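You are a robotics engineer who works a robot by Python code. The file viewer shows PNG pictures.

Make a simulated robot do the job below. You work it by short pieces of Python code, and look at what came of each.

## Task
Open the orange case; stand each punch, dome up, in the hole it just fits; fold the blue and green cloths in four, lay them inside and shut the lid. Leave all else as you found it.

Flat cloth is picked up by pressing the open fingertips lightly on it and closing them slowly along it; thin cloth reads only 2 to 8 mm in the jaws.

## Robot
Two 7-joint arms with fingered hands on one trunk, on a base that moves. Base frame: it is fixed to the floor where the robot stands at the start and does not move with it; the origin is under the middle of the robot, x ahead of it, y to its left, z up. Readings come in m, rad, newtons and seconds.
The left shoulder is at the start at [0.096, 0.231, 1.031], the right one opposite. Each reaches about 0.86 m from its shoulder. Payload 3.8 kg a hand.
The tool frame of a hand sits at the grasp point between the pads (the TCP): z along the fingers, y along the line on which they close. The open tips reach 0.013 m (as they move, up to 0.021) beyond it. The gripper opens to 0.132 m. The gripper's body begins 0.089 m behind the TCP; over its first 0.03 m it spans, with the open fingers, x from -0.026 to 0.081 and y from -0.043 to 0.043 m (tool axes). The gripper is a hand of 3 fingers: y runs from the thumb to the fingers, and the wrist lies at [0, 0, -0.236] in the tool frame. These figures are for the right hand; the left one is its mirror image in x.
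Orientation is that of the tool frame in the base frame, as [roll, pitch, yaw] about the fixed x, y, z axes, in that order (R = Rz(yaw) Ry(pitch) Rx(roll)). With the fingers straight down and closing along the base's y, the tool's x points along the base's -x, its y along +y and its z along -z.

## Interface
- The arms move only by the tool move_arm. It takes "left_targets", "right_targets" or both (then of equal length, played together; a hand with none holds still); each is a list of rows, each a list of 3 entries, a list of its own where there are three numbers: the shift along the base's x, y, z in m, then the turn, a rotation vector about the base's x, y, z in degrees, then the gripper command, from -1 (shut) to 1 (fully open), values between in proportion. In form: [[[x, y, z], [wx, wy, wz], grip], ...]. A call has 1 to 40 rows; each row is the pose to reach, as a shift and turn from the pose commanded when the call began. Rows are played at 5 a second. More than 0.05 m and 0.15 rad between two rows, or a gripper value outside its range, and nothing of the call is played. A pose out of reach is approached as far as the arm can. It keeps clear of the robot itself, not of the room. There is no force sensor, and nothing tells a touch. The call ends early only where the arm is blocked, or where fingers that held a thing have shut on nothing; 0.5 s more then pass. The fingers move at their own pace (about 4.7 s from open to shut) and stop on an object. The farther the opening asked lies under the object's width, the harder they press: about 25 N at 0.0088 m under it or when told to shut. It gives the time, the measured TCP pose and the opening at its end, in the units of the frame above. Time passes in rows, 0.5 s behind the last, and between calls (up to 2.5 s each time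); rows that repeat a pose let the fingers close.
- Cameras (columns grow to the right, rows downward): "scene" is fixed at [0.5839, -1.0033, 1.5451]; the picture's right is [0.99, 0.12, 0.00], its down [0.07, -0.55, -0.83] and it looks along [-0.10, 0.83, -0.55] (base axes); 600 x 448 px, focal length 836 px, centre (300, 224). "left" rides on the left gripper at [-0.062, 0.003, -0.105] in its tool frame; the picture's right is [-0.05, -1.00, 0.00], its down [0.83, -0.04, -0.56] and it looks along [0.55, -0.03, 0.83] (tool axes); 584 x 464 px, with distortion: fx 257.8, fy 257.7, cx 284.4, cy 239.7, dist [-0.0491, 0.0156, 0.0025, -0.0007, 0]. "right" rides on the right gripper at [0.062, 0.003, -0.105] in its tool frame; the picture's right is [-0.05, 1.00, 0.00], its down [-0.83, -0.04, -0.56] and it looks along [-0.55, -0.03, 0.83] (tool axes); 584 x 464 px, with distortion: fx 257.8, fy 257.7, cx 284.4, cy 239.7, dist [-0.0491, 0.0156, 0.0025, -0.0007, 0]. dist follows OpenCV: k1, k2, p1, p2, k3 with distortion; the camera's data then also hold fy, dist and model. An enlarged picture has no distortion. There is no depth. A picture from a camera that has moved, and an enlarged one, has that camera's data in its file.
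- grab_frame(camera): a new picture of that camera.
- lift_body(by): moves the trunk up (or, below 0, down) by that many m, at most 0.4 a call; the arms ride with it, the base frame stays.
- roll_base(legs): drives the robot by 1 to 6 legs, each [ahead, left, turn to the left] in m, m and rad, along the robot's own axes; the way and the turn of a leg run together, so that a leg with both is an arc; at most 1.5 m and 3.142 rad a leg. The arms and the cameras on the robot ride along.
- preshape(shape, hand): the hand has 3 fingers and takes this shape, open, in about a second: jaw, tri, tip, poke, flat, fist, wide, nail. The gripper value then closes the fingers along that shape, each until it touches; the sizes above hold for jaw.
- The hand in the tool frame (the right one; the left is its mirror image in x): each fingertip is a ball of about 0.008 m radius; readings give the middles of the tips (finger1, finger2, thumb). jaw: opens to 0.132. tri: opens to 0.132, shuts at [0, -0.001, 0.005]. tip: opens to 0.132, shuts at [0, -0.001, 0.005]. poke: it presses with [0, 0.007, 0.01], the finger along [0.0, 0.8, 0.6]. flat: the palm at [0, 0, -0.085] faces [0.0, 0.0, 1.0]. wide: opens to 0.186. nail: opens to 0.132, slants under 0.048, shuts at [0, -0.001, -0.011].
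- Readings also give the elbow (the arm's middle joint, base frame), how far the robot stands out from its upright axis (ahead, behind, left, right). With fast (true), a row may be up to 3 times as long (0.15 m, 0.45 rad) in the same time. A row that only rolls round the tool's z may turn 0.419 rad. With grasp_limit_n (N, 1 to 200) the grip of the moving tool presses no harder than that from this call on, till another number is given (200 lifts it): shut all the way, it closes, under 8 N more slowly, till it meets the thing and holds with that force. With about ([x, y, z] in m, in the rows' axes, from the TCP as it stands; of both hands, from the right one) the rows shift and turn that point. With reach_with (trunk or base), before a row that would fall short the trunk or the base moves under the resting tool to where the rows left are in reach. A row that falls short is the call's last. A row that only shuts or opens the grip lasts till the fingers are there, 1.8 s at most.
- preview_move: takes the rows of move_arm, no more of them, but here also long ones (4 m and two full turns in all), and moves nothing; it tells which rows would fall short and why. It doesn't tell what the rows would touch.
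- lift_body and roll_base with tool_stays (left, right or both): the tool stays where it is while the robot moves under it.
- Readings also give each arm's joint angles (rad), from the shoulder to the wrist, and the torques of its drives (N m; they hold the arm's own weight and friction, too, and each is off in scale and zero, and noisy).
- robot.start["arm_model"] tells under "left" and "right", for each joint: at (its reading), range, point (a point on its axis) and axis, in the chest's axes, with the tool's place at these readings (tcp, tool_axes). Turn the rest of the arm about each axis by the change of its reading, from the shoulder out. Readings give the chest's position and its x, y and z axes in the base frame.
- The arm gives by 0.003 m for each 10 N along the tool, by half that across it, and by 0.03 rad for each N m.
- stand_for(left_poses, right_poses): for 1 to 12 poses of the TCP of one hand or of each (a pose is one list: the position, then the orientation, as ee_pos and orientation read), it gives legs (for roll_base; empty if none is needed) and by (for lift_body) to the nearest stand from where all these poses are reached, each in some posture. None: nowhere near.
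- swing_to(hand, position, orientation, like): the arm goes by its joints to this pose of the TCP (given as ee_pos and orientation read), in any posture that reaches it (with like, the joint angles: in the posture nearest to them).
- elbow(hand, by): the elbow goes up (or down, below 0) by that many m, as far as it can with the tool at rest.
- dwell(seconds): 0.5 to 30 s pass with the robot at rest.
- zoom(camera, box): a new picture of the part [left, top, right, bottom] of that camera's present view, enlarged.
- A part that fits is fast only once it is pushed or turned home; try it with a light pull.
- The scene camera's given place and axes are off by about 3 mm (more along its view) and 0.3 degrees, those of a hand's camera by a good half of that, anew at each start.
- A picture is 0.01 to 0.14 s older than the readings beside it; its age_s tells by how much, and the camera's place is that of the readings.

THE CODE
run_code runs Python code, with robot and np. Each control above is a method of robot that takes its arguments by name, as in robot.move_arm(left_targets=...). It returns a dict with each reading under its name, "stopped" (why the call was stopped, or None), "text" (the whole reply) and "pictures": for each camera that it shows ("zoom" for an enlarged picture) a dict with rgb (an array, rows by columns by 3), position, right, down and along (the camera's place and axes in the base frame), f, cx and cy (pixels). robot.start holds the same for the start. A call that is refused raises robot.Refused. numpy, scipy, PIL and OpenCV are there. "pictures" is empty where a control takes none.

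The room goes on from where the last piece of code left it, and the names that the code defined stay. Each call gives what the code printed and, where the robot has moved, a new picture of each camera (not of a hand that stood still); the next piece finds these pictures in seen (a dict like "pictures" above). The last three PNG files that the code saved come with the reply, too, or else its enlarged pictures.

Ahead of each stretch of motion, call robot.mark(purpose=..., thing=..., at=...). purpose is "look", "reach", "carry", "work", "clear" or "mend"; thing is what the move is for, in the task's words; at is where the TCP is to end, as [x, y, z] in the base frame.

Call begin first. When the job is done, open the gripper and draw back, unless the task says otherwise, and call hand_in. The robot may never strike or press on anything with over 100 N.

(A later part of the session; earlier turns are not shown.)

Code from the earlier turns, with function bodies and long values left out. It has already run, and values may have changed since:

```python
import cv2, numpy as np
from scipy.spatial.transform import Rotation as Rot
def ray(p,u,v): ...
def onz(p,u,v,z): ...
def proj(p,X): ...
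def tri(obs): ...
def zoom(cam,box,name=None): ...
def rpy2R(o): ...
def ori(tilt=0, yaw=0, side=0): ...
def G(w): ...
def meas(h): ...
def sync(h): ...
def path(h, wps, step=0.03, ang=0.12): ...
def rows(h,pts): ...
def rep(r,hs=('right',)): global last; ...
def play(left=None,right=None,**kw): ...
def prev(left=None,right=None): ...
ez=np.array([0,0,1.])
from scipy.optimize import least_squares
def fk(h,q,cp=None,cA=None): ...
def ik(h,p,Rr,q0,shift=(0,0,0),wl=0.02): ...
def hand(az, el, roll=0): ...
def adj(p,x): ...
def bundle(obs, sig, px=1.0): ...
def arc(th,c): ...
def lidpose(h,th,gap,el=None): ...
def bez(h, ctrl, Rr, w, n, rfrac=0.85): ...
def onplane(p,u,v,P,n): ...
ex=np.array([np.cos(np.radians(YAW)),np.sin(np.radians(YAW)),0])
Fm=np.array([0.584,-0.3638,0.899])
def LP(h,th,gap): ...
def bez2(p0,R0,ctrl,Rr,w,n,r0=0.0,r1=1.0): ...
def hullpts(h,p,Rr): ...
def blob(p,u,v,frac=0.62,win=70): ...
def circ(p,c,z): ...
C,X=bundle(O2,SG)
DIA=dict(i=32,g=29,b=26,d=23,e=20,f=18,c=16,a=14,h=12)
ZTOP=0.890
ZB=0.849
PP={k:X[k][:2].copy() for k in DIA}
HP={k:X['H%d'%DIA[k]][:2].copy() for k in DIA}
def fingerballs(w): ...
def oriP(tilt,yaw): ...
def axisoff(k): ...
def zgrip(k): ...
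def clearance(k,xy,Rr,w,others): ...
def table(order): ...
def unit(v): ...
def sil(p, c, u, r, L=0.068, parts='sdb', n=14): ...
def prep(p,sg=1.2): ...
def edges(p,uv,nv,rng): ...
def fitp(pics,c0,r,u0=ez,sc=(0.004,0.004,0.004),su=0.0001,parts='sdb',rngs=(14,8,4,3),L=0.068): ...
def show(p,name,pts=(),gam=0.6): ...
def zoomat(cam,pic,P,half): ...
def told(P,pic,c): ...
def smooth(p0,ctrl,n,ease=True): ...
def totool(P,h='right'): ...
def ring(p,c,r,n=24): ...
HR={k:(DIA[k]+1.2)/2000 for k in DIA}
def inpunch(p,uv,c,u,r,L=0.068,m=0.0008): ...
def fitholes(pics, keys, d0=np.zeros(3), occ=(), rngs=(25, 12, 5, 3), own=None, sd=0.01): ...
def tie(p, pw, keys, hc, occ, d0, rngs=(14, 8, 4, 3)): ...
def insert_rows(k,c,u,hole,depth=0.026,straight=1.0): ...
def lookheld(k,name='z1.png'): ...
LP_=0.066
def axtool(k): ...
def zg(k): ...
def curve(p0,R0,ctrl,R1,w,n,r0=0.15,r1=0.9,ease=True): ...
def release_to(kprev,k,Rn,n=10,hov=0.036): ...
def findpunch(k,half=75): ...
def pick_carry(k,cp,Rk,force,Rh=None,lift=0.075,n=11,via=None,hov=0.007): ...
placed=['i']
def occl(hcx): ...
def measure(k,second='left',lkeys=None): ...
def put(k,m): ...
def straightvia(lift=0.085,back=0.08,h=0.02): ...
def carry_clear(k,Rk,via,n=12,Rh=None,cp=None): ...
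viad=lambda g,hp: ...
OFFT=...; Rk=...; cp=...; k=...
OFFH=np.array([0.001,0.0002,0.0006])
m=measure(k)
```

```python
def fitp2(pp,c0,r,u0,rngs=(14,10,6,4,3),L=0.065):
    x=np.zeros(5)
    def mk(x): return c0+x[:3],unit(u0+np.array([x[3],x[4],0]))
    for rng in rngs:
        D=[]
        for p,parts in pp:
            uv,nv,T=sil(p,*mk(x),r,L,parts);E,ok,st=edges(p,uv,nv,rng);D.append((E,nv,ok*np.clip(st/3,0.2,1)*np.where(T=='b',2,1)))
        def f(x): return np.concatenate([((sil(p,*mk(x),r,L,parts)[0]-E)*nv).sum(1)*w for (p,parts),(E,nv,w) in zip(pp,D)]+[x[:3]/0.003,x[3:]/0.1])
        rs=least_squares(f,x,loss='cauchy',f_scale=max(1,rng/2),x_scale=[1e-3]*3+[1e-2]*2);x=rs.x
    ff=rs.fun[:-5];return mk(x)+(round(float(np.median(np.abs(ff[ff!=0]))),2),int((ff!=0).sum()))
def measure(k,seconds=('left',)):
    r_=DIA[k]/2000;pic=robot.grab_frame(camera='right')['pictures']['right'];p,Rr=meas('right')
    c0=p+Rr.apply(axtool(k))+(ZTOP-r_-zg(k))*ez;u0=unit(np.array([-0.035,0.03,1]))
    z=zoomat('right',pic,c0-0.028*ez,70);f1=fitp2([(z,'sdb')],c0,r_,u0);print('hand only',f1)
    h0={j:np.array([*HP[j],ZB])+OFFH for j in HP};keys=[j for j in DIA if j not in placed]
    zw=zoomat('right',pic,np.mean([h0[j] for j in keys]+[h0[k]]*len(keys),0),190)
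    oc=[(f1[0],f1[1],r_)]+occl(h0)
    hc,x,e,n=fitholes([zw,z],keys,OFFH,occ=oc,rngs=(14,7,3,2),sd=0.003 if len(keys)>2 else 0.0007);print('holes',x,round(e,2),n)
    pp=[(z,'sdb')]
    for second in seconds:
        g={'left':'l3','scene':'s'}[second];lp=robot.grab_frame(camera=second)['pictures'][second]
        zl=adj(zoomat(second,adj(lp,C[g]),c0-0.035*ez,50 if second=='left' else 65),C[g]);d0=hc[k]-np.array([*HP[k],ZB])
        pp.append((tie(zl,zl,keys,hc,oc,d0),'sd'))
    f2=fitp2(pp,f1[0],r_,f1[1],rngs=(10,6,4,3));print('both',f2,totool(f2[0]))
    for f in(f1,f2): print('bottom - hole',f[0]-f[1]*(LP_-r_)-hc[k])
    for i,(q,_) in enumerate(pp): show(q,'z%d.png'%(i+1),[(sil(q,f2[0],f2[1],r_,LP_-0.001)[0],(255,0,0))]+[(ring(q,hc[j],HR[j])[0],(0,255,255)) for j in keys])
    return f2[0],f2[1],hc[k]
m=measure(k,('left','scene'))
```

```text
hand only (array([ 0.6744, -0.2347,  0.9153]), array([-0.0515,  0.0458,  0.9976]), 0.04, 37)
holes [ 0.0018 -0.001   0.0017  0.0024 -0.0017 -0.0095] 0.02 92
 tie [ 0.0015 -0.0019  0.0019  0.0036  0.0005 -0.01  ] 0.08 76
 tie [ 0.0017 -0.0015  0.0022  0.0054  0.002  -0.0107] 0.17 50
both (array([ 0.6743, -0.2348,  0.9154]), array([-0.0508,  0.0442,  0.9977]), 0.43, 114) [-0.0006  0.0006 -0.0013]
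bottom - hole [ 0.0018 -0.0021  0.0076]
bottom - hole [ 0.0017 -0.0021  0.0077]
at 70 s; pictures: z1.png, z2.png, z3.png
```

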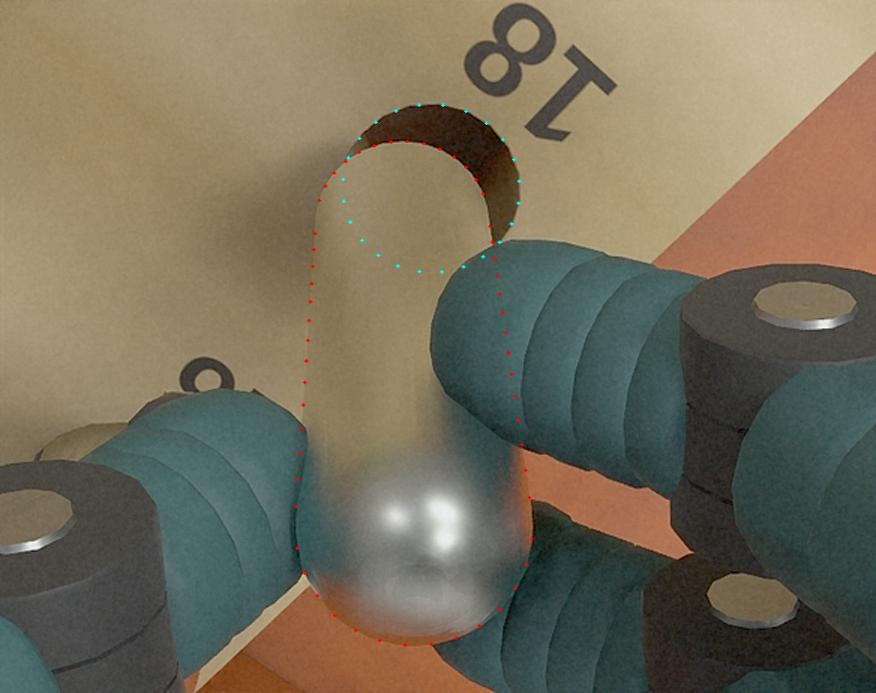

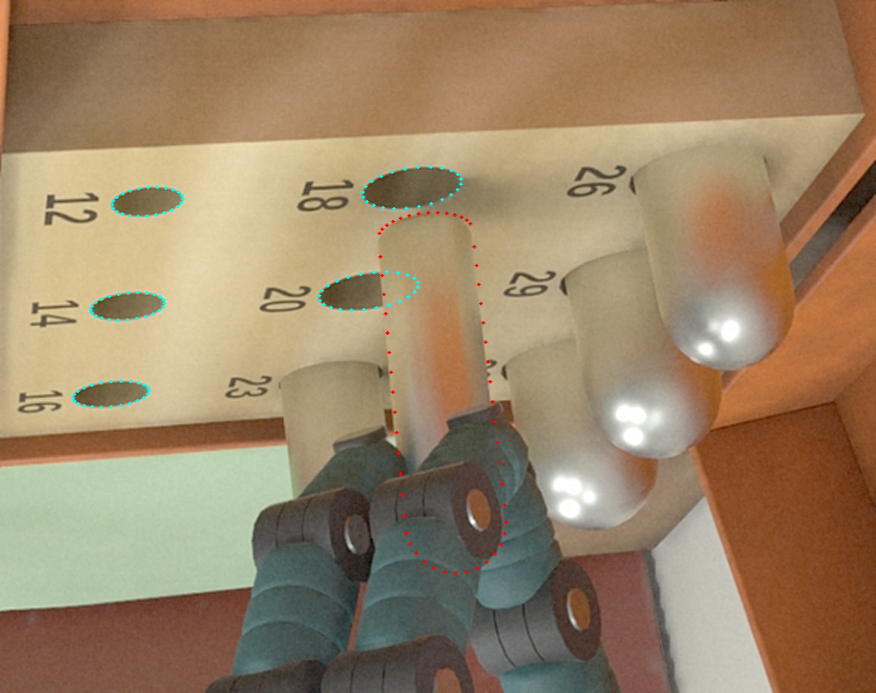

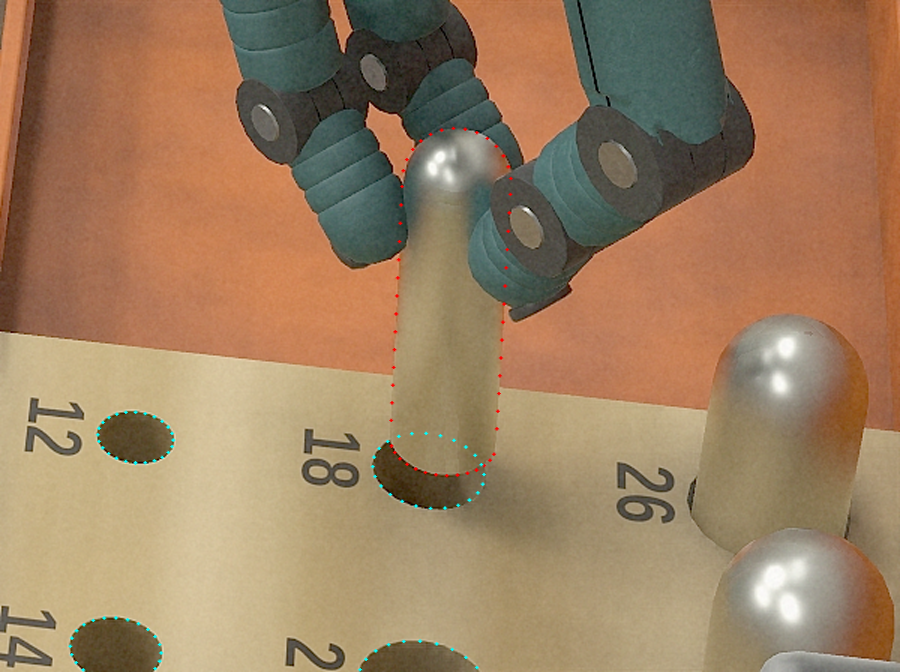

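```python
if put(k,m):
    k='e';Rk=oriP(5,40);release_to('f',k,Rk,n=7);cp=findpunch(k,65)
    carry_clear(k,Rk,straightvia(0.085,0.06,0.015))
```

```text
right [0.6761, -0.2357, 0.8815] [3.133, 0.056, -2.447] w 0.0095 elbow [0.4541, -0.4469, 1.0579] q [2.011, 1.155, -1.114, 1.536, -1.471, 1.707, 1.735] tq [15.3, 5.22, 7.04, -0.73, 0.05, 0.05, -0.04]
stopped None clock 71.3
 err right [0.0004 0.0001 0.0001] [-0.09 -0.06 -0.08]
top above block 0.0407 slip [-0.0003  0.0001  0.0003] (0.031815939269345006, 21)
right [0.6743, -0.236, 0.9133] [3.133, 0.058, -2.447] w 0.0238 elbow [0.4539, -0.4429, 1.0709] q [2.063, 1.154, -1.094, 1.508, -1.443, 1.768, 1.73] tq [15.35, 3.78, 6.58, -1.13, 0.1, 0.11, -0.08]
stopped None clock 73.2
 err right [-0.0004 -0.0002 -0.0001] [-0.02 -0.14 -0.08]
right [0.5182, -0.1678, 0.9151] [-3.089, 0.063, -2.445] w 0.0308 elbow [0.442, -0.4551, 1.0879] q [2.112, 1.211, -1.045, 2.149, -1.311, 1.742, 2.334] tq [11.49, 3.56, 5.79, -2.28, -0.09, -0.02, -0.08]
stopped None clock 75.0
 err right [-0.0003  0.0005  0.0001] [ 0.02  0.3  -0.18]
punch e [ 0.518  -0.1681  0.8789] shift [-0.0003 -0.0014 -0.0011] (0.4207131374540318, 39)
rim 0.022 {'g': 0.034, 'd': 0.033, 'f': 0.024}
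at 75 s; pictures: scene, right, z3.png, z1.png
```

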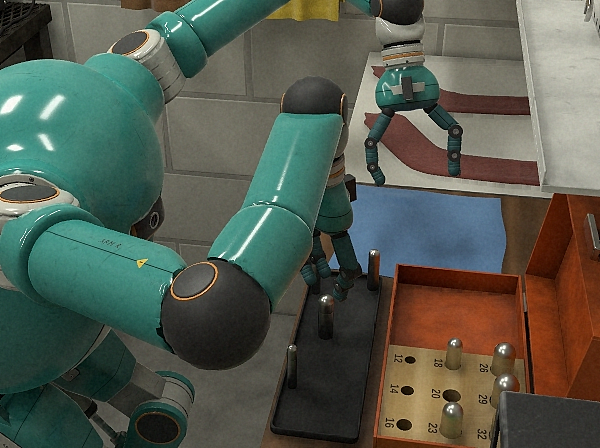

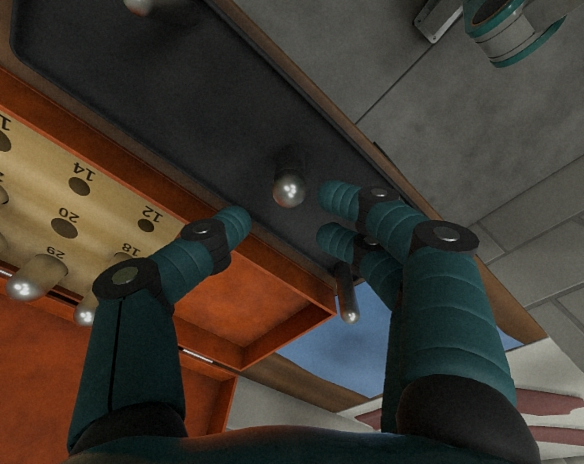

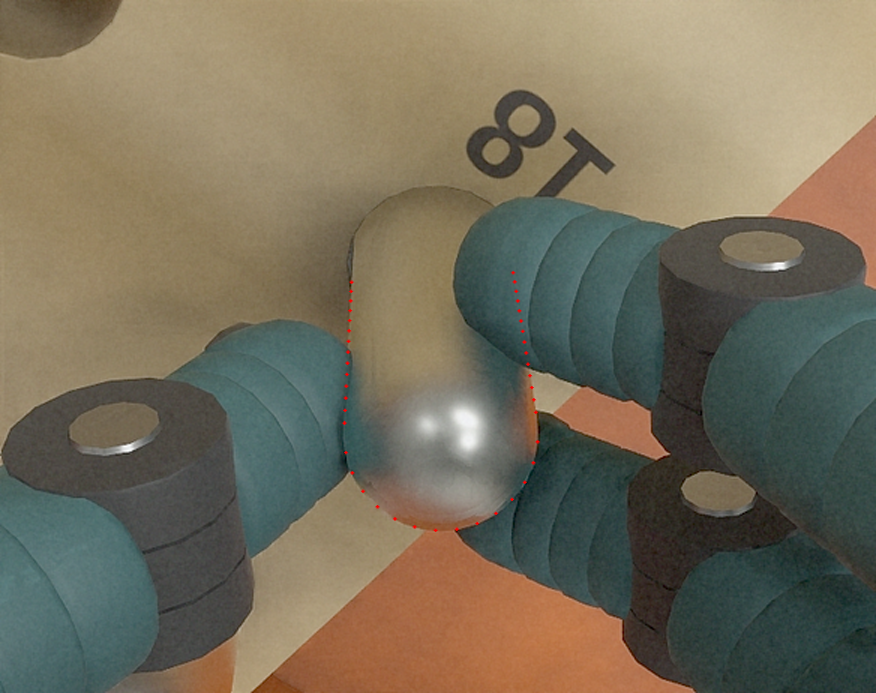

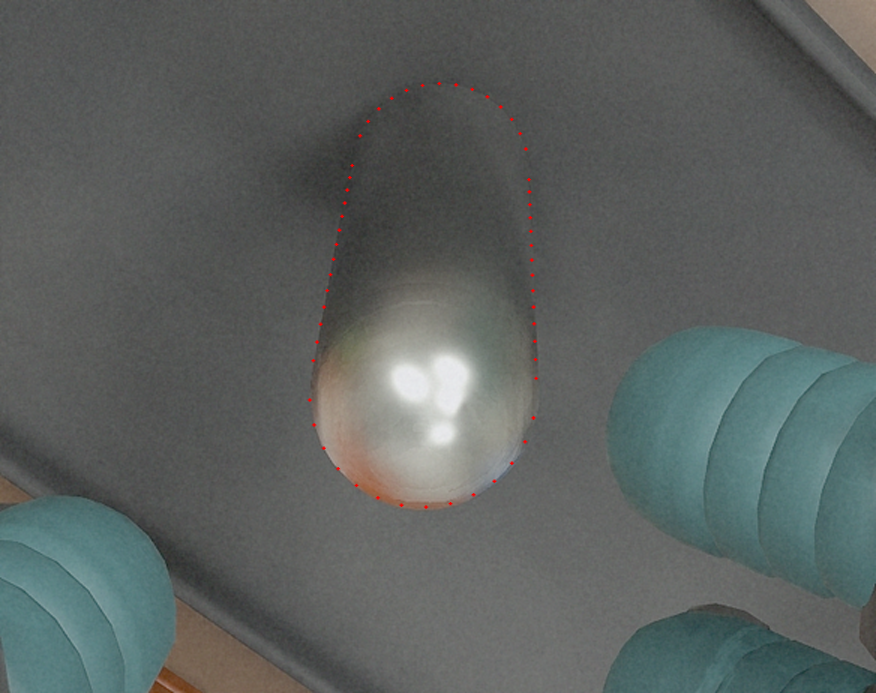

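```python
OFFH=np.array([0.0012,0.0002,0.001])
pick_carry(k,cp+[0.0002,0.0006,0],Rk,6,n=9,via=straightvia(0.085,0.06,0.015));m=measure(k,('scene',))
```

```text
right [0.5185, -0.1694, 0.8792] [-3.086, 0.07, -2.445] w 0.0105 elbow [0.442, -0.4601, 1.07] q [2.039, 1.216, -1.075, 2.197, -1.396, 1.684, 2.346] tq [11.49, 3.57, 5.76, -1.64, 0.0, 0.02, -0.04]
stopped None clock 77.9
 err right [ 0.     -0.0001  0.0002] [ 0.14 -0.12 -0.19]
[[0.0125, 0.0151, 0.0051], [-0.0118, 0.0135, 0.005], [-0.0006, -0.0142, 0.0044]]
right [0.6717, -0.2881, 0.9132] [-3.082, 0.068, -2.443] w 0.01 elbow [0.43, -0.475, 1.072] q [2.025, 1.274, -1.08, 1.58, -1.489, 1.754, 1.665] tq [14.09, 4.24, 6.87, -1.0, -0.14, -0.07, 0.0]
stopped None clock 80.4
 err right [-0.0005  0.0002  0.0002] [-0.11 -0.18 -0.09]
[[0.0115, 0.0158, 0.0065], [-0.012, 0.0132, 0.005], [-0.0006, -0.0142, 0.0044]]
hand only (array([ 0.6712, -0.2868,  0.913 ]), array([-0.0465,  0.0109,  0.9989]), 0.17, 37)
holes [ 0.0019 -0.0005  0.001  -0.0035 -0.0003 -0.0102] 0.02 96
 tie [ 0.0018 -0.0001  0.0006  0.001  -0.0013 -0.0116] 0.07 61
both (array([ 0.6707, -0.2872,  0.9137]), array([-0.0518,  0.0067,  0.9986]), 0.4, 74) [ 0.0001  0.0013 -0.0006]
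bottom - hole [0.0012 0.0005 0.0071]
bottom - hole [0.001  0.0003 0.0078]
at 80 s; pictures: scene, right, z1.png, z2.png
```

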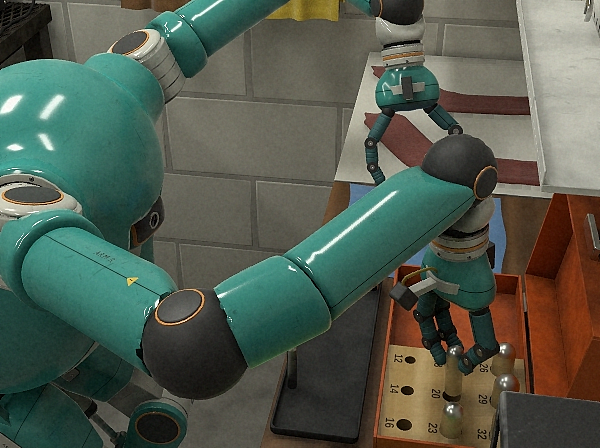

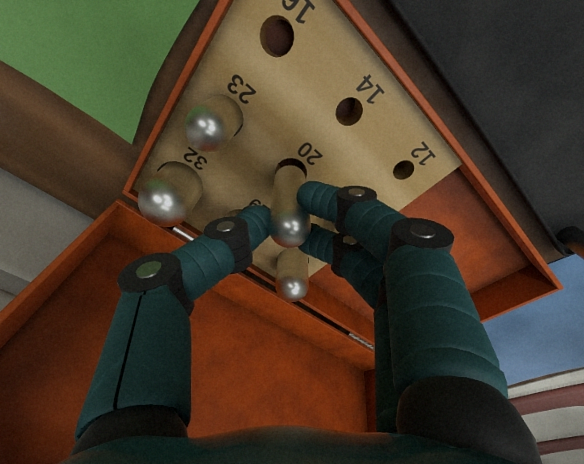

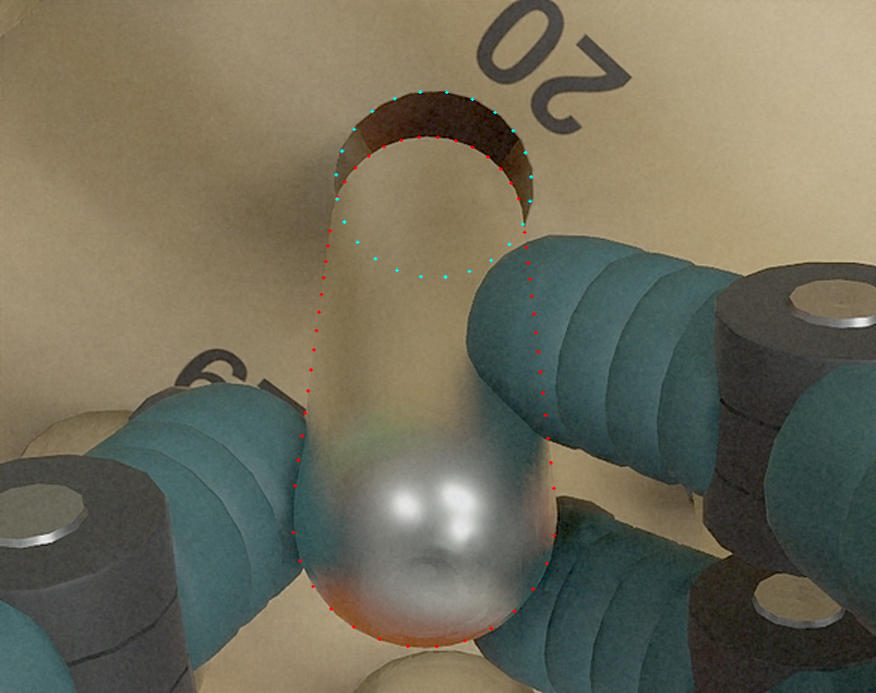

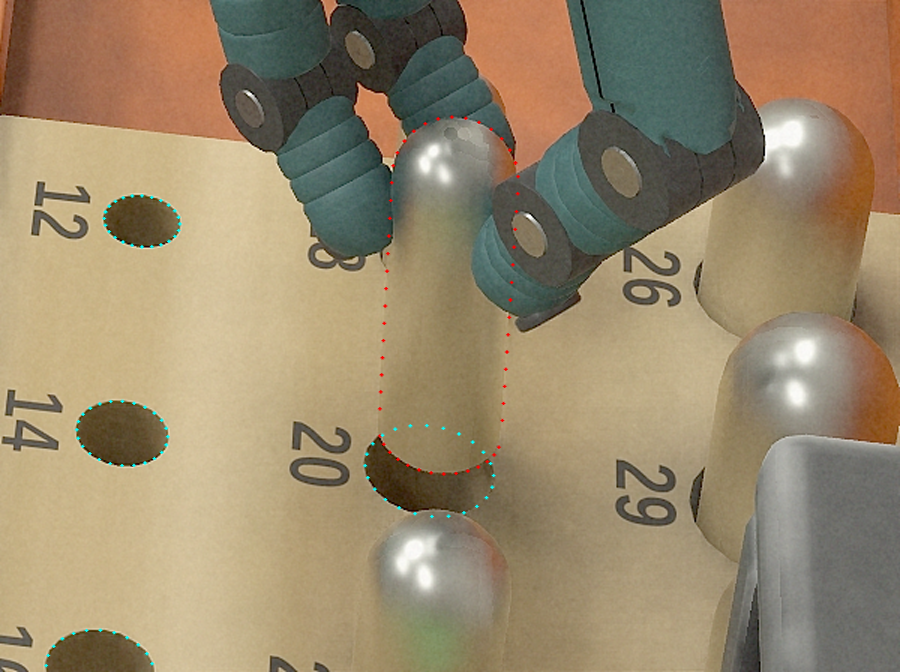

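```python
if put(k,m):
    k='c';Rk=oriP(0,40)*Rot.from_euler('x',0,degrees=True);OFFT=np.array([0.0045,-0.0012,0]);release_to('e',k,Rk,n=9);cp=findpunch(k,60)
    viac=lambda g,hp:[g+[0,0,0.07],np.array([0.60,-0.2,0.925]),hp+[-0.006,0.05,0.014],hp+[0,0,0.008],hp]
    carry_clear(k,Rk,viac)
```

```text
right [0.673, -0.289, 0.8806] [-3.121, 0.031, -2.447] w 0.01 elbow [0.4352, -0.4719, 1.058] q [1.972, 1.25, -1.098, 1.548, -1.489, 1.728, 1.644] tq [14.3, 4.57, 6.94, -1.22, -0.1, -0.05, -0.08]
stopped None clock 82.2
 err right [-0.001   0.      0.0004] [-0.14 -0.08 -0.21]
top above block 0.0401 slip [-0.0011 -0.0001  0.0011] (0.33322875058762713, 21)
right [0.6725, -0.2889, 0.9125] [-3.121, 0.033, -2.447] w 0.024 elbow [0.436, -0.4682, 1.0701] q [2.026, 1.246, -1.079, 1.513, -1.466, 1.792, 1.635] tq [14.18, 3.97, 6.29, -1.13, -0.02, 0.12, -0.05]
stopped None clock 84.0
 err right [-0.0005  0.0001  0.0003] [-0.07 -0.17 -0.21]
right [0.5748, -0.0611, 0.9169] [-3.136, 0.003, -2.44] w 0.0286 elbow [0.495, -0.3431, 1.0961] q [2.239, 0.841, -1.194, 1.705, -1.339, 1.742, 2.265] tq [14.61, 3.8, 6.54, -1.33, 0.03, 0.01, -0.02]
stopped None clock 86.3
 err right [-0.0001 -0.     -0.0001] [-0.13 -0.34  0.2 ]
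punch c [ 0.5736 -0.0607  0.8833] shift [-0.0005 -0.0015  0.0013] (0.4961651702765324, 42)
rim 0.016 {'d': 0.032}
at 86 s; pictures: scene, right, z3.png, z1.png
```

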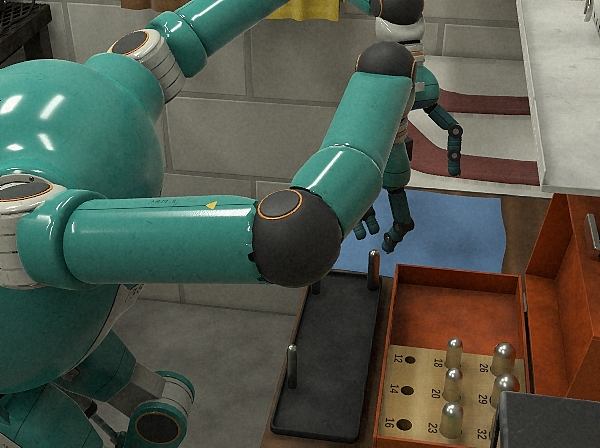

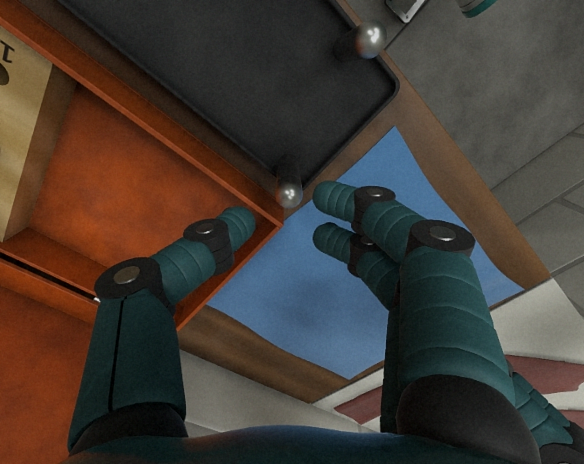

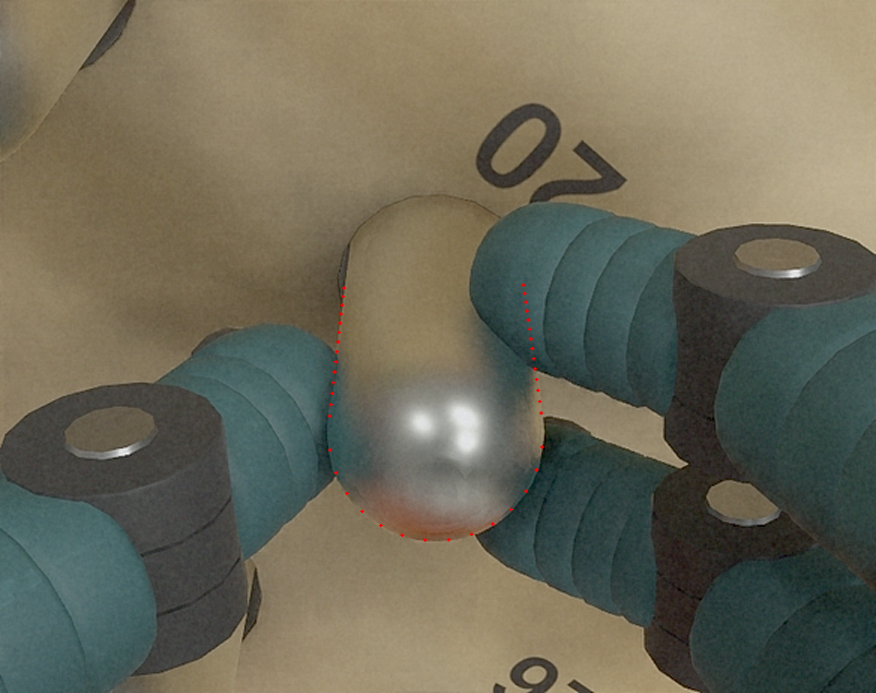

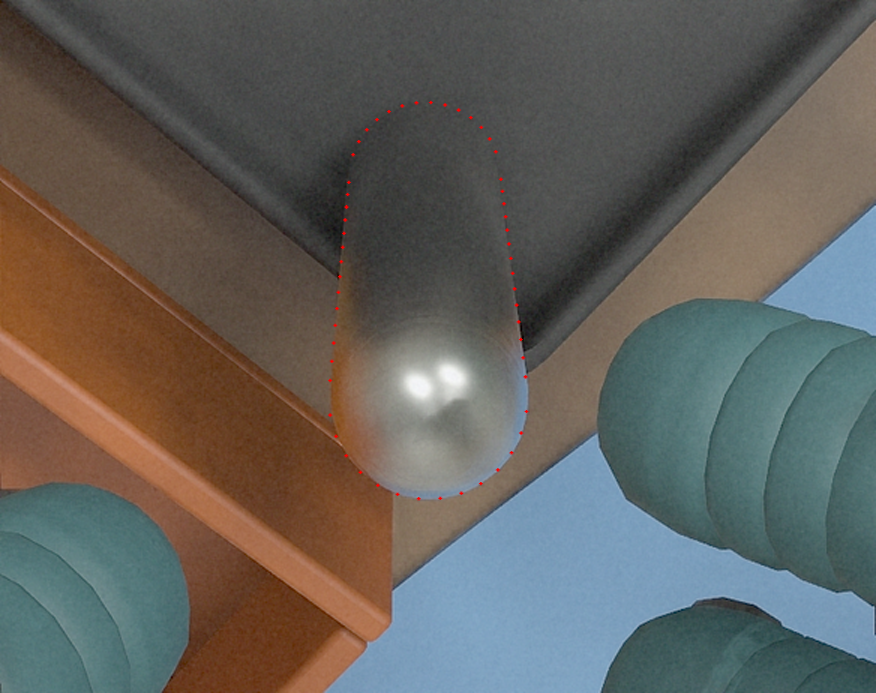

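```python
OFFH=np.array([0.0018,-0.0003,0.001])
pick_carry(k,cp,Rk,4,n=12,via=viac);m=measure(k,('left','scene'))
```

```text
right [0.5746, -0.0623, 0.8809] [-3.136, 0.003, -2.44] w 0.0054 elbow [0.497, -0.3481, 1.0769] q [2.178, 0.845, -1.22, 1.751, -1.393, 1.689, 2.279] tq [15.05, 3.72, 6.62, -1.34, 0.04, 0.1, -0.04]
stopped None clock 89.4
 err right [ 0.0001  0.0002 -0.0001] [-0.13 -0.34  0.2 ]
[[0.0128, 0.0118, 0.0046], [-0.0117, 0.0109, 0.0069], [-0.0001, -0.0122, 0.0037]]
right [0.6191, -0.3407, 0.9156] [3.14, -0.004, -2.44] w 0.0051 elbow [0.3852, -0.513, 1.0848] q [2.025, 1.464, -1.126, 1.688, -1.351, 1.78, 1.604] tq [12.04, 4.54, 6.59, -1.22, -0.02, 0.03, -0.05]
stopped None clock 92.2
 err right [-0.0006 -0.0003  0.0006] [-0.08  0.23  0.2 ]
[[0.0117, 0.0097, 0.0059], [-0.0118, 0.0112, 0.0055], [-0.0001, -0.0122, 0.0037]]
hand only (array([ 0.6188, -0.3392,  0.9167]), array([-0.0177,  0.0013,  0.9998]), 0.06, 34)
holes [-0.0007 -0.0012  0.0033 -0.0014  0.      0.0326] 0.01 33
 tie [-0.0012 -0.0003  0.0043  0.002  -0.0005  0.0316] 0.02 41
 tie [-0.0008 -0.0003  0.0027 -0.0008 -0.0009  0.0297] 0.45 18
both (array([ 0.6179, -0.3399,  0.9184]), array([-0.0245, -0.0034,  0.9997]), 0.39, 103) [ 0.0004  0.0014 -0.0028]
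bottom - hole [0.0018 0.0001 0.0063]
bottom - hole [ 0.0013 -0.0002  0.0081]
at 92 s; pictures: scene, right, z1.png, z2.png, z3.png
```

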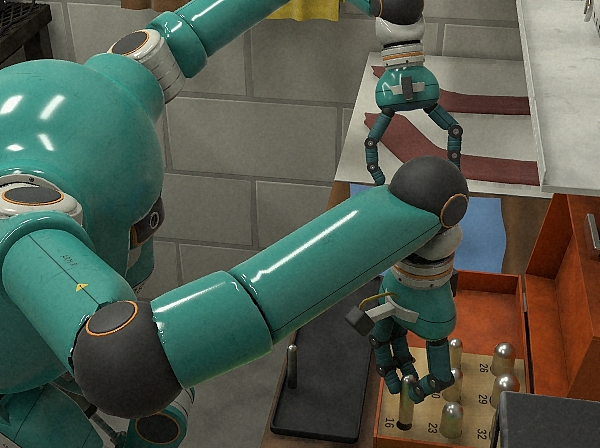

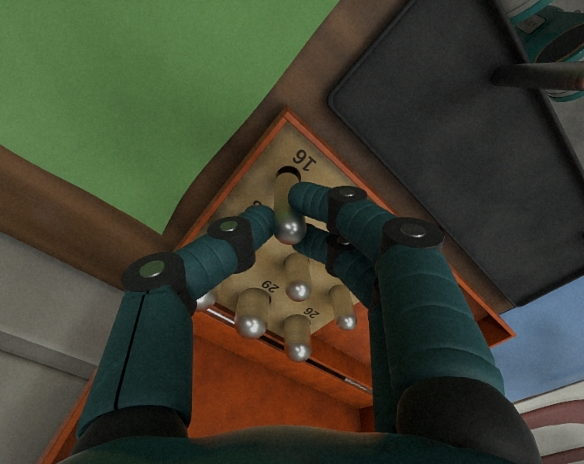

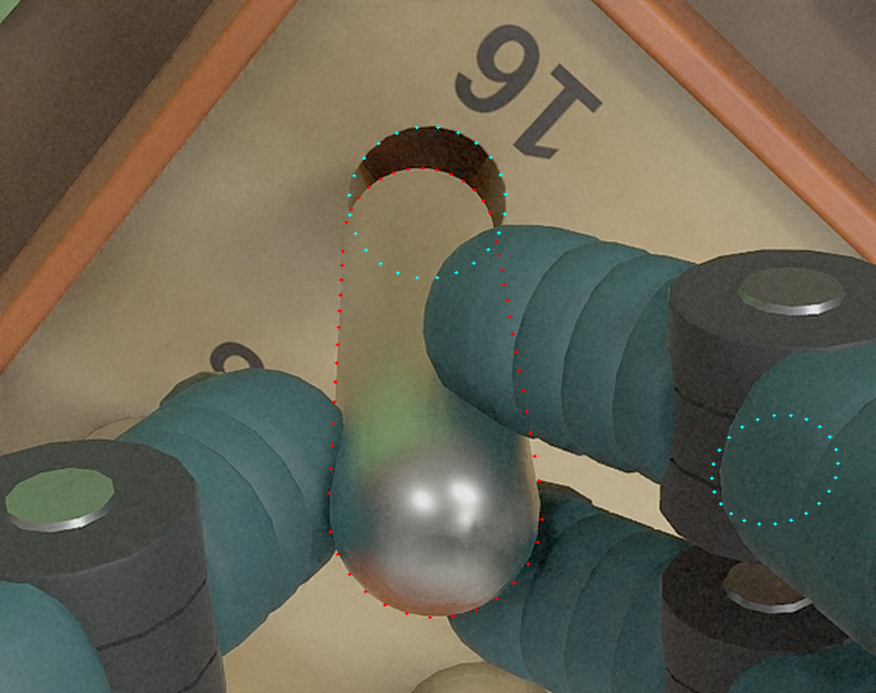

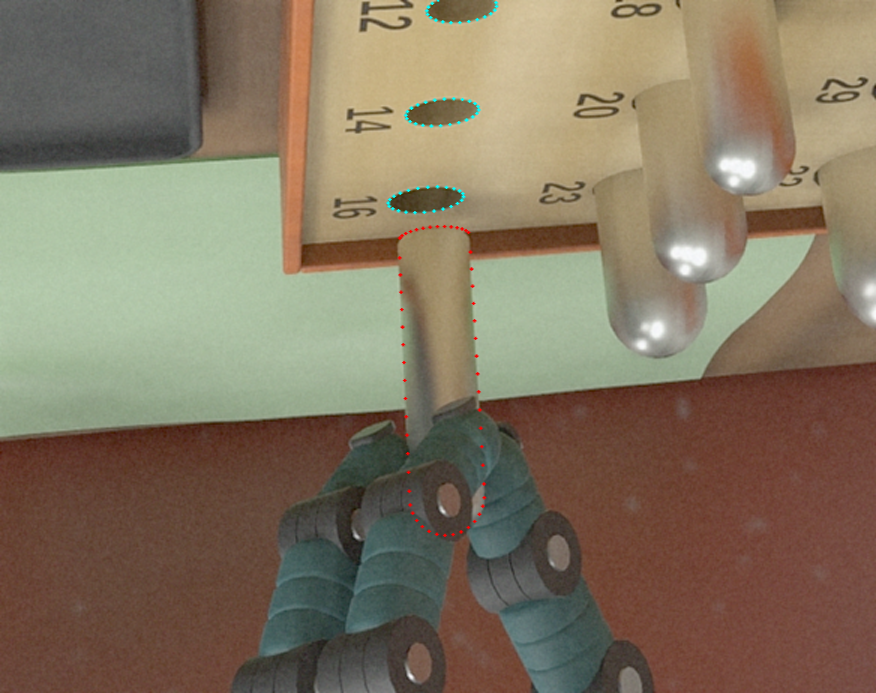

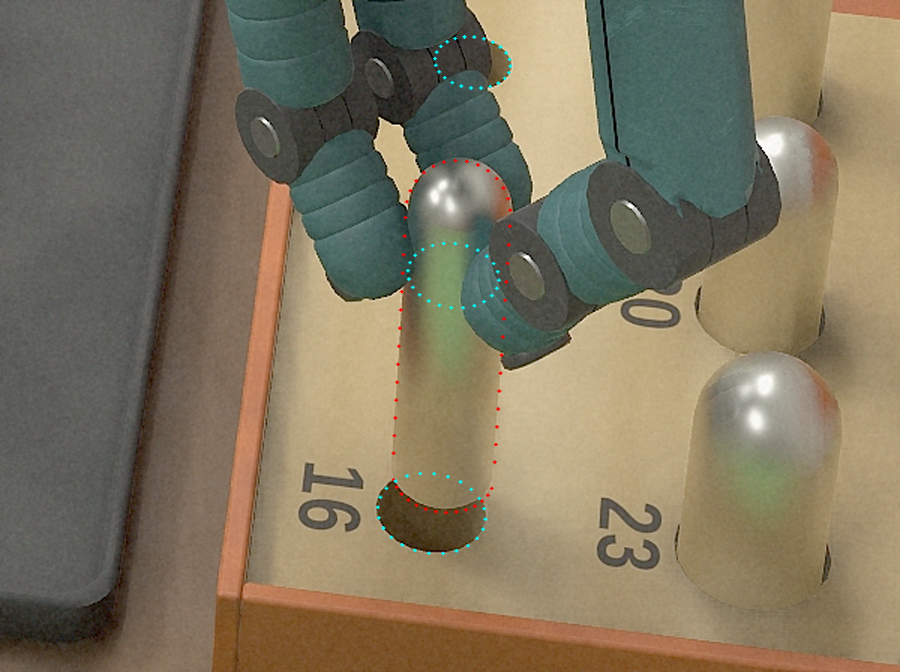

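```python
def measure1(k,seconds=('left','scene'),zb=0.850):
    r_=DIA[k]/2000;pic=robot.grab_frame(camera='right')['pictures']['right'];p,Rr=meas('right')
    c0=p+Rr.apply(axtool(k))+(ZTOP-r_-zg(k))*ez;u0=unit(np.array([-0.015,0.005,1]))
    z=zoomat('right',pic,c0-0.028*ez,60);f1=fitp2([(z,'sdb')],c0,r_,u0,rngs=(18,14,10,6,4,3));print('hand only',f1)
    oc=[(f1[0],f1[1],r_)];h=np.array([*(HP[k]+OFFH[:2]),zb])
    for rng in(18,10,5,3):
        uv,nv=ring(z,h,HR[k],48);E,ok,st=edges(z,uv,nv,rng);ok&=(st>2)&~inpunch(z,uv,*oc[0])
        h[:2]=least_squares(lambda x:((ring(z,np.r_[x,zb],HR[k],48)[0]-E)*nv).sum(1)*ok,h[:2],loss='cauchy',f_scale=max(1,rng/3),x_scale=1e-3).x
    print('hole',h,ok.sum());hc={k:h};pp=[(z,'sdb')]
    for second in seconds:
        g={'left':'l3','scene':'s'}[second];lp=robot.grab_frame(camera=second)['pictures'][second]
        zl=adj(zoomat(second,adj(lp,C[g]),c0-0.035*ez,50 if second=='left' else 60),C[g])
        pp.append((tie(zl,zl,[k],hc,oc,h-np.array([*HP[k],ZB])),'sdb'))
    f2=fitp2(pp,f1[0],r_,f1[1],rngs=(10,6,4,3));print('both',f2,totool(f2[0]))
    for f in(f1,f2): print('bottom - hole',f[0]-f[1]*(LP_-r_)-h)
    for i,(q,_) in enumerate(pp): show(q,'z%d.png'%(i+1),[(sil(q,f2[0],f2[1],r_,LP_-0.001)[0],(255,0,0)),(ring(q,h,HR[k])[0],(0,255,255))])
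    return f2[0],f2[1],h
m=measure1(k)
```

```text
hand only (array([ 0.6187, -0.3393,  0.9168]), array([-0.0184,  0.0013,  0.9998]), 0.07, 36)
hole [ 0.6186 -0.339   0.85  ] 24
 tie [ 0.001  -0.0009  0.0014  0.      0.      0.    ] 0.0 5
 tie [ 0.0014 -0.0008  0.001  -0.     -0.      0.    ] 0.0 5
both (array([ 0.6188, -0.3393,  0.9166]), array([-0.0167,  0.0005,  0.9999]), 0.48, 132) [-0.0007  0.0013 -0.001 ]
bottom - hole [ 0.0012 -0.0004  0.0088]
bottom - hole [ 0.0012 -0.0003  0.0086]
at 92 s; pictures: z1.png, z2.png, z3.png
```

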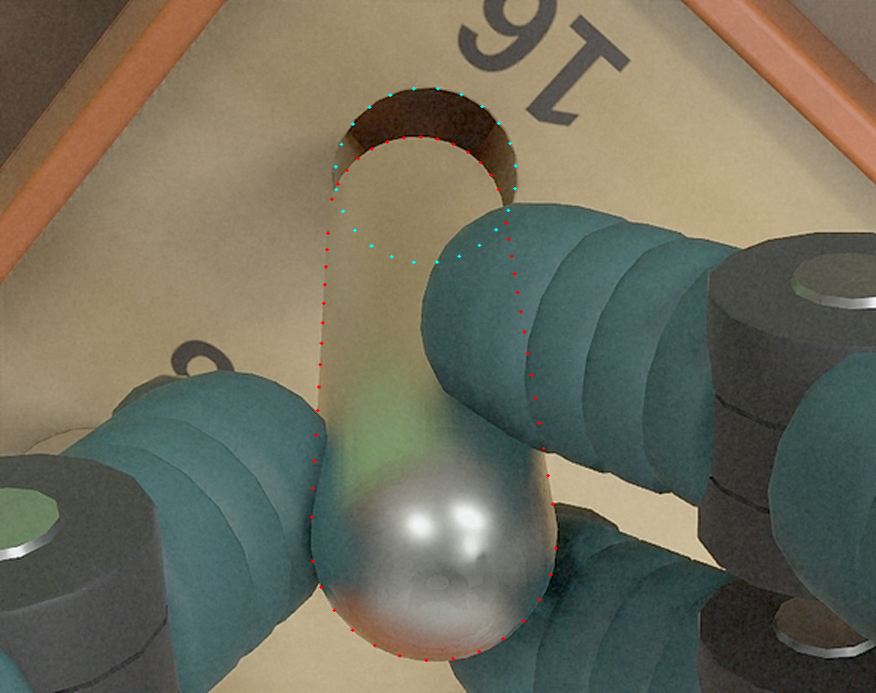

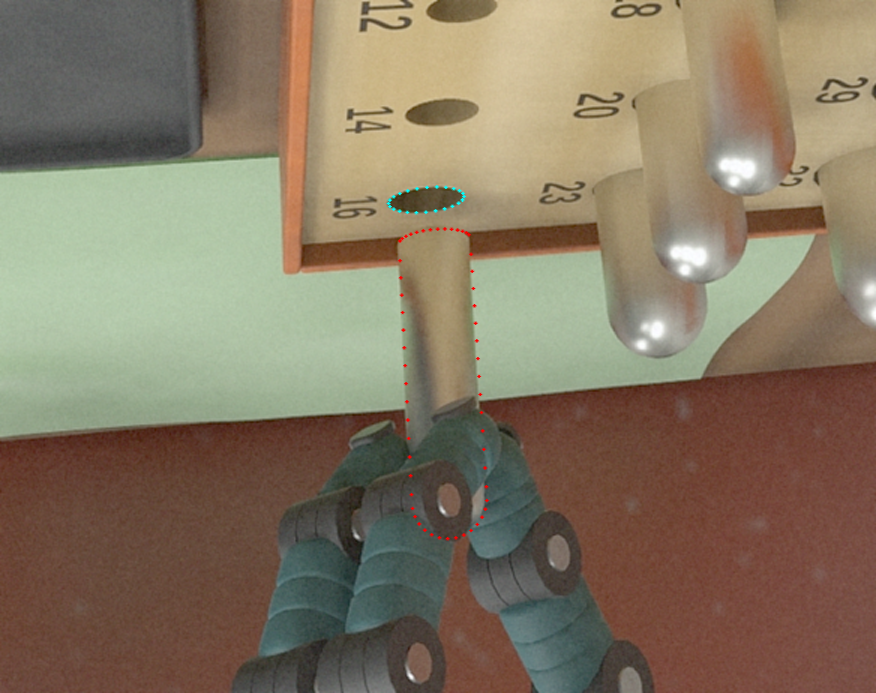

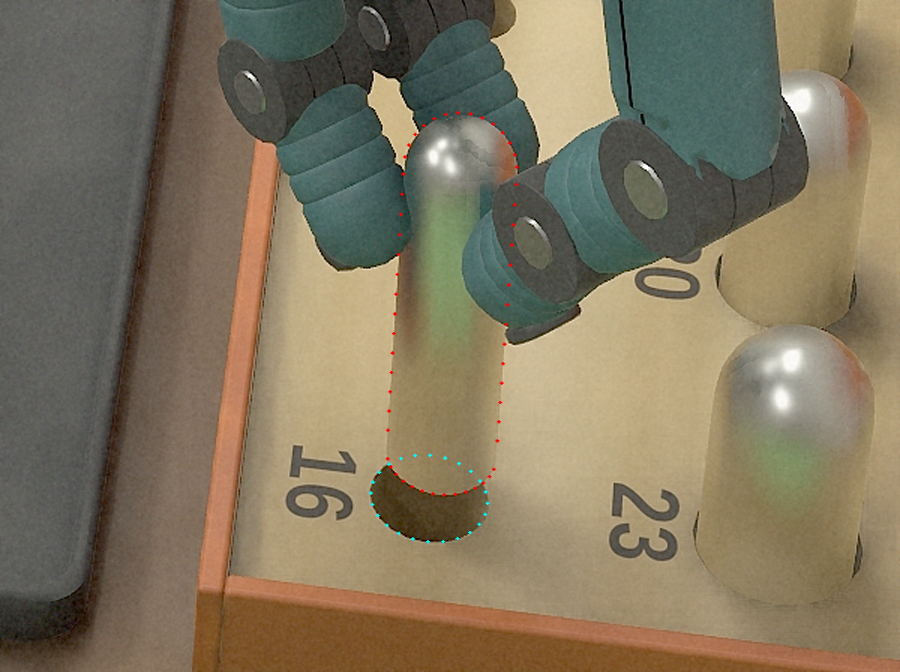

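```python
if put(k,m):
    k='a';Rk=oriP(0,40);OFFT=np.array([0.004,-0.002,0]);release_to('c',k,Rk,n=11);cp=findpunch(k,60)
    carry_clear(k,Rk,straightvia(0.085,0.06,0.018))
```

```text
right [0.6196, -0.3396, 0.8815] [3.136, -0.01, -2.44] w 0.0051 elbow [0.3849, -0.516, 1.073] q [1.96, 1.463, -1.141, 1.717, -1.381, 1.714, 1.611] tq [11.98, 4.99, 6.85, -1.14, 0.02, 0.05, -0.05]
stopped None clock 93.9
 err right [0.0002 0.0005 0.0001] [-0.15 -0.31  0.2 ]
top above block 0.0359 slip [-0.0031 -0.0002  0.0046] (0.4272475358879064, 19)
right [0.6184, -0.34, 0.9137] [3.134, -0.009, -2.44] w 0.0194 elbow [0.387, -0.5131, 1.083] q [2.012, 1.457, -1.114, 1.686, -1.353, 1.789, 1.607] tq [11.93, 3.67, 6.25, -1.58, -0.03, 0.15, -0.08]
stopped None clock 95.8
 err right [-0.      0.0001  0.0003] [-0.02 -0.28  0.2 ]
right [0.4956, -0.08, 0.918] [-3.138, -0.002, -2.442] w 0.0238 elbow [0.4819, -0.3741, 1.1062] q [2.25, 0.946, -1.159, 2.023, -1.239, 1.705, 2.492] tq [12.93, 3.14, 6.06, -2.14, -0.01, 0.05, -0.06]
stopped None clock 98.3
 err right [-0.0003  0.0006  0.    ] [-0.23 -0.04  0.08]
punch a [ 0.4953 -0.0775  0.883 ] shift [0.0005 0.0011 0.    ] (0.485643528164761, 42)
rim 0.015 {'e': 0.034, 'c': 0.039}
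at 98 s; pictures: scene, right, z3.png, z1.png
```

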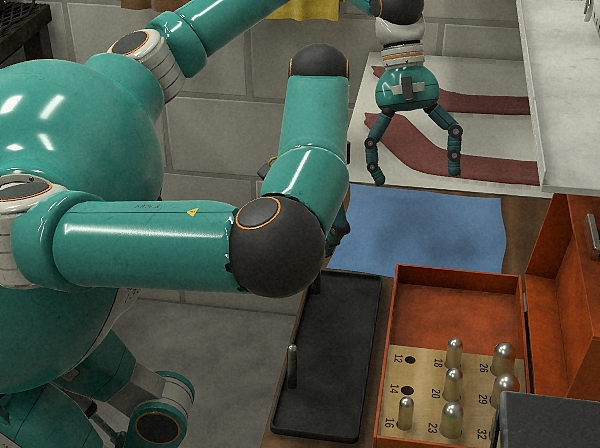

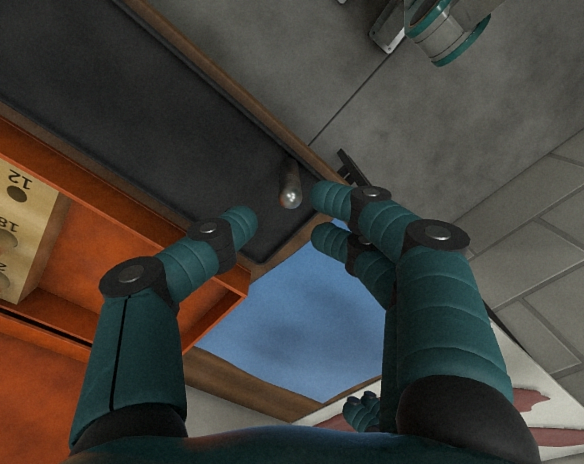

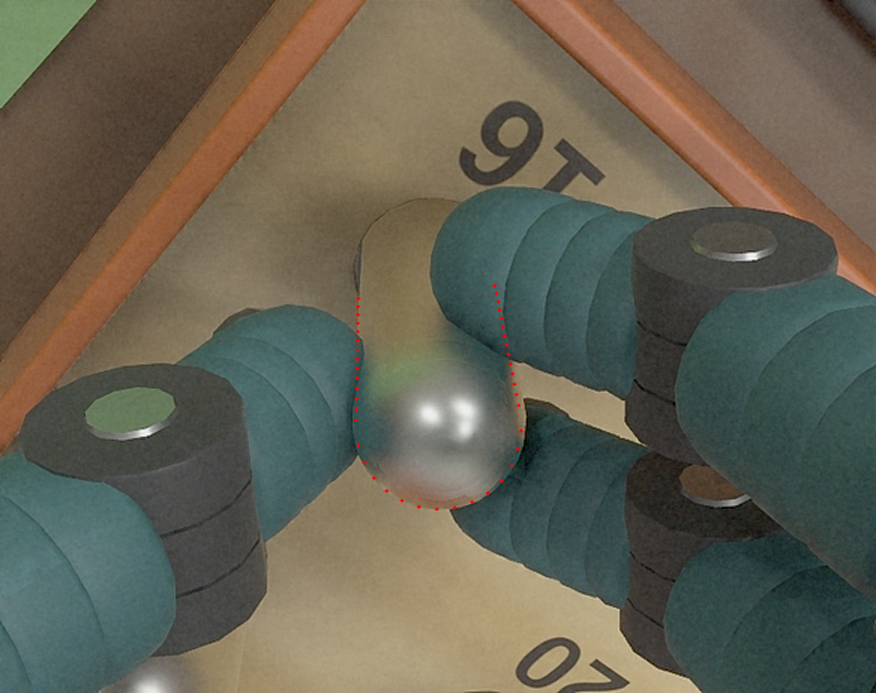

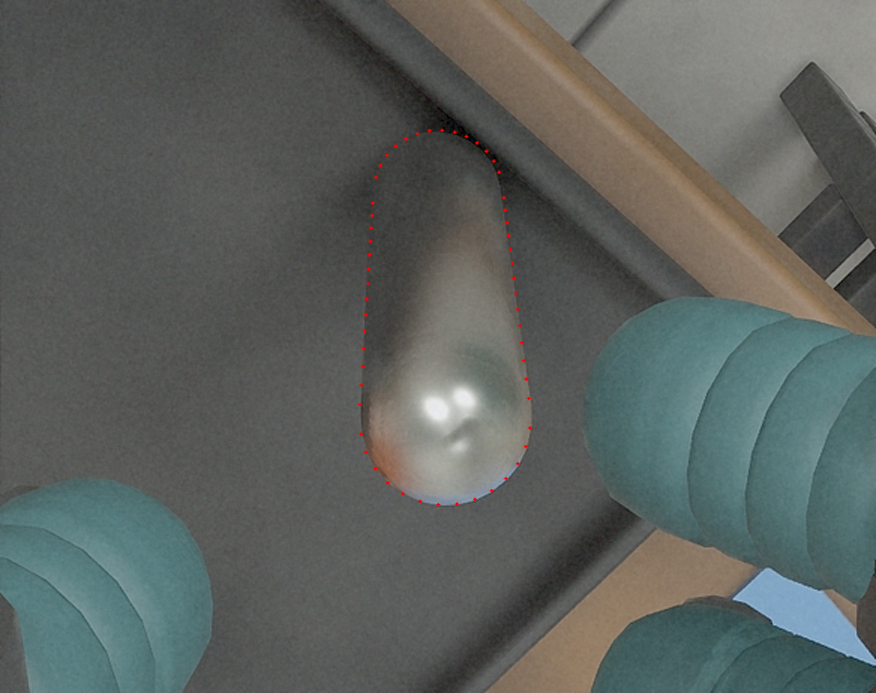

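```python
OFFH=np.array([0.0014,-0.0006,0.001])
pick_carry(k,cp,Rk,3,n=11,via=straightvia(0.088,0.06,0.018));m=measure1(k)
```

```text
right [0.4958, -0.0799, 0.8824] [-3.138, 0.0, -2.442] w 0.0024 elbow [0.486, -0.3758, 1.0869] q [2.187, 0.941, -1.194, 2.065, -1.316, 1.656, 2.506] tq [13.17, 3.17, 6.26, -1.7, 0.03, 0.07, -0.05]
stopped None clock 101.0
 err right [-0.0007 -0.      0.0004] [-0.16 -0.13  0.08]
[[0.0121, 0.0087, 0.0055], [-0.012, 0.0108, 0.0053], [0.0001, -0.0108, 0.0046]]
right [0.6219, -0.2873, 0.9158] [-3.14, -0.005, -2.441] w 0.0024 elbow [0.4141, -0.4891, 1.083] q [2.063, 1.349, -1.129, 1.705, -1.356, 1.787, 1.74] tq [12.93, 4.39, 6.52, -1.5, -0.01, 0.03, -0.07]
stopped None clock 103.7
 err right [-0.0004 -0.0005 -0.0002] [-0.25  0.16  0.14]
[[0.0121, 0.0087, 0.0055], [-0.0116, 0.0105, 0.0058], [0.0001, -0.0108, 0.0046]]
hand only (array([ 0.6213, -0.2846,  0.917 ]), array([-0.0172,  0.0244,  0.9996]), 0.07, 33)
hole [ 0.6218 -0.2854  0.85  ] 23
 tie [ 0.0015 -0.0015  0.0016  0.      0.      0.    ] 0.01 3
numpy/_core/fromnumeric.py:3860: RuntimeWarning: Mean of empty slice.
  return _methods._mean(a, axis=axis, dtype=dtype,
numpy/_core/_methods.py:144: RuntimeWarning: invalid value encountered in scalar divide
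  ret = ret.dtype.type(ret / rcount)
 tie [ 0.002  -0.0013  0.001   0.      0.      0.    ] nan 0
both (array([ 0.6216, -0.2844,  0.9165]), array([-0.0142,  0.0242,  0.9996]), 0.53, 136) [-0.0016  0.0024 -0.0007]
bottom - hole [ 0.0006 -0.0006  0.0081]
bottom - hole [ 0.0007 -0.0005  0.0075]
at 104 s; pictures: scene, right, z1.png, z2.png, z3.png
```

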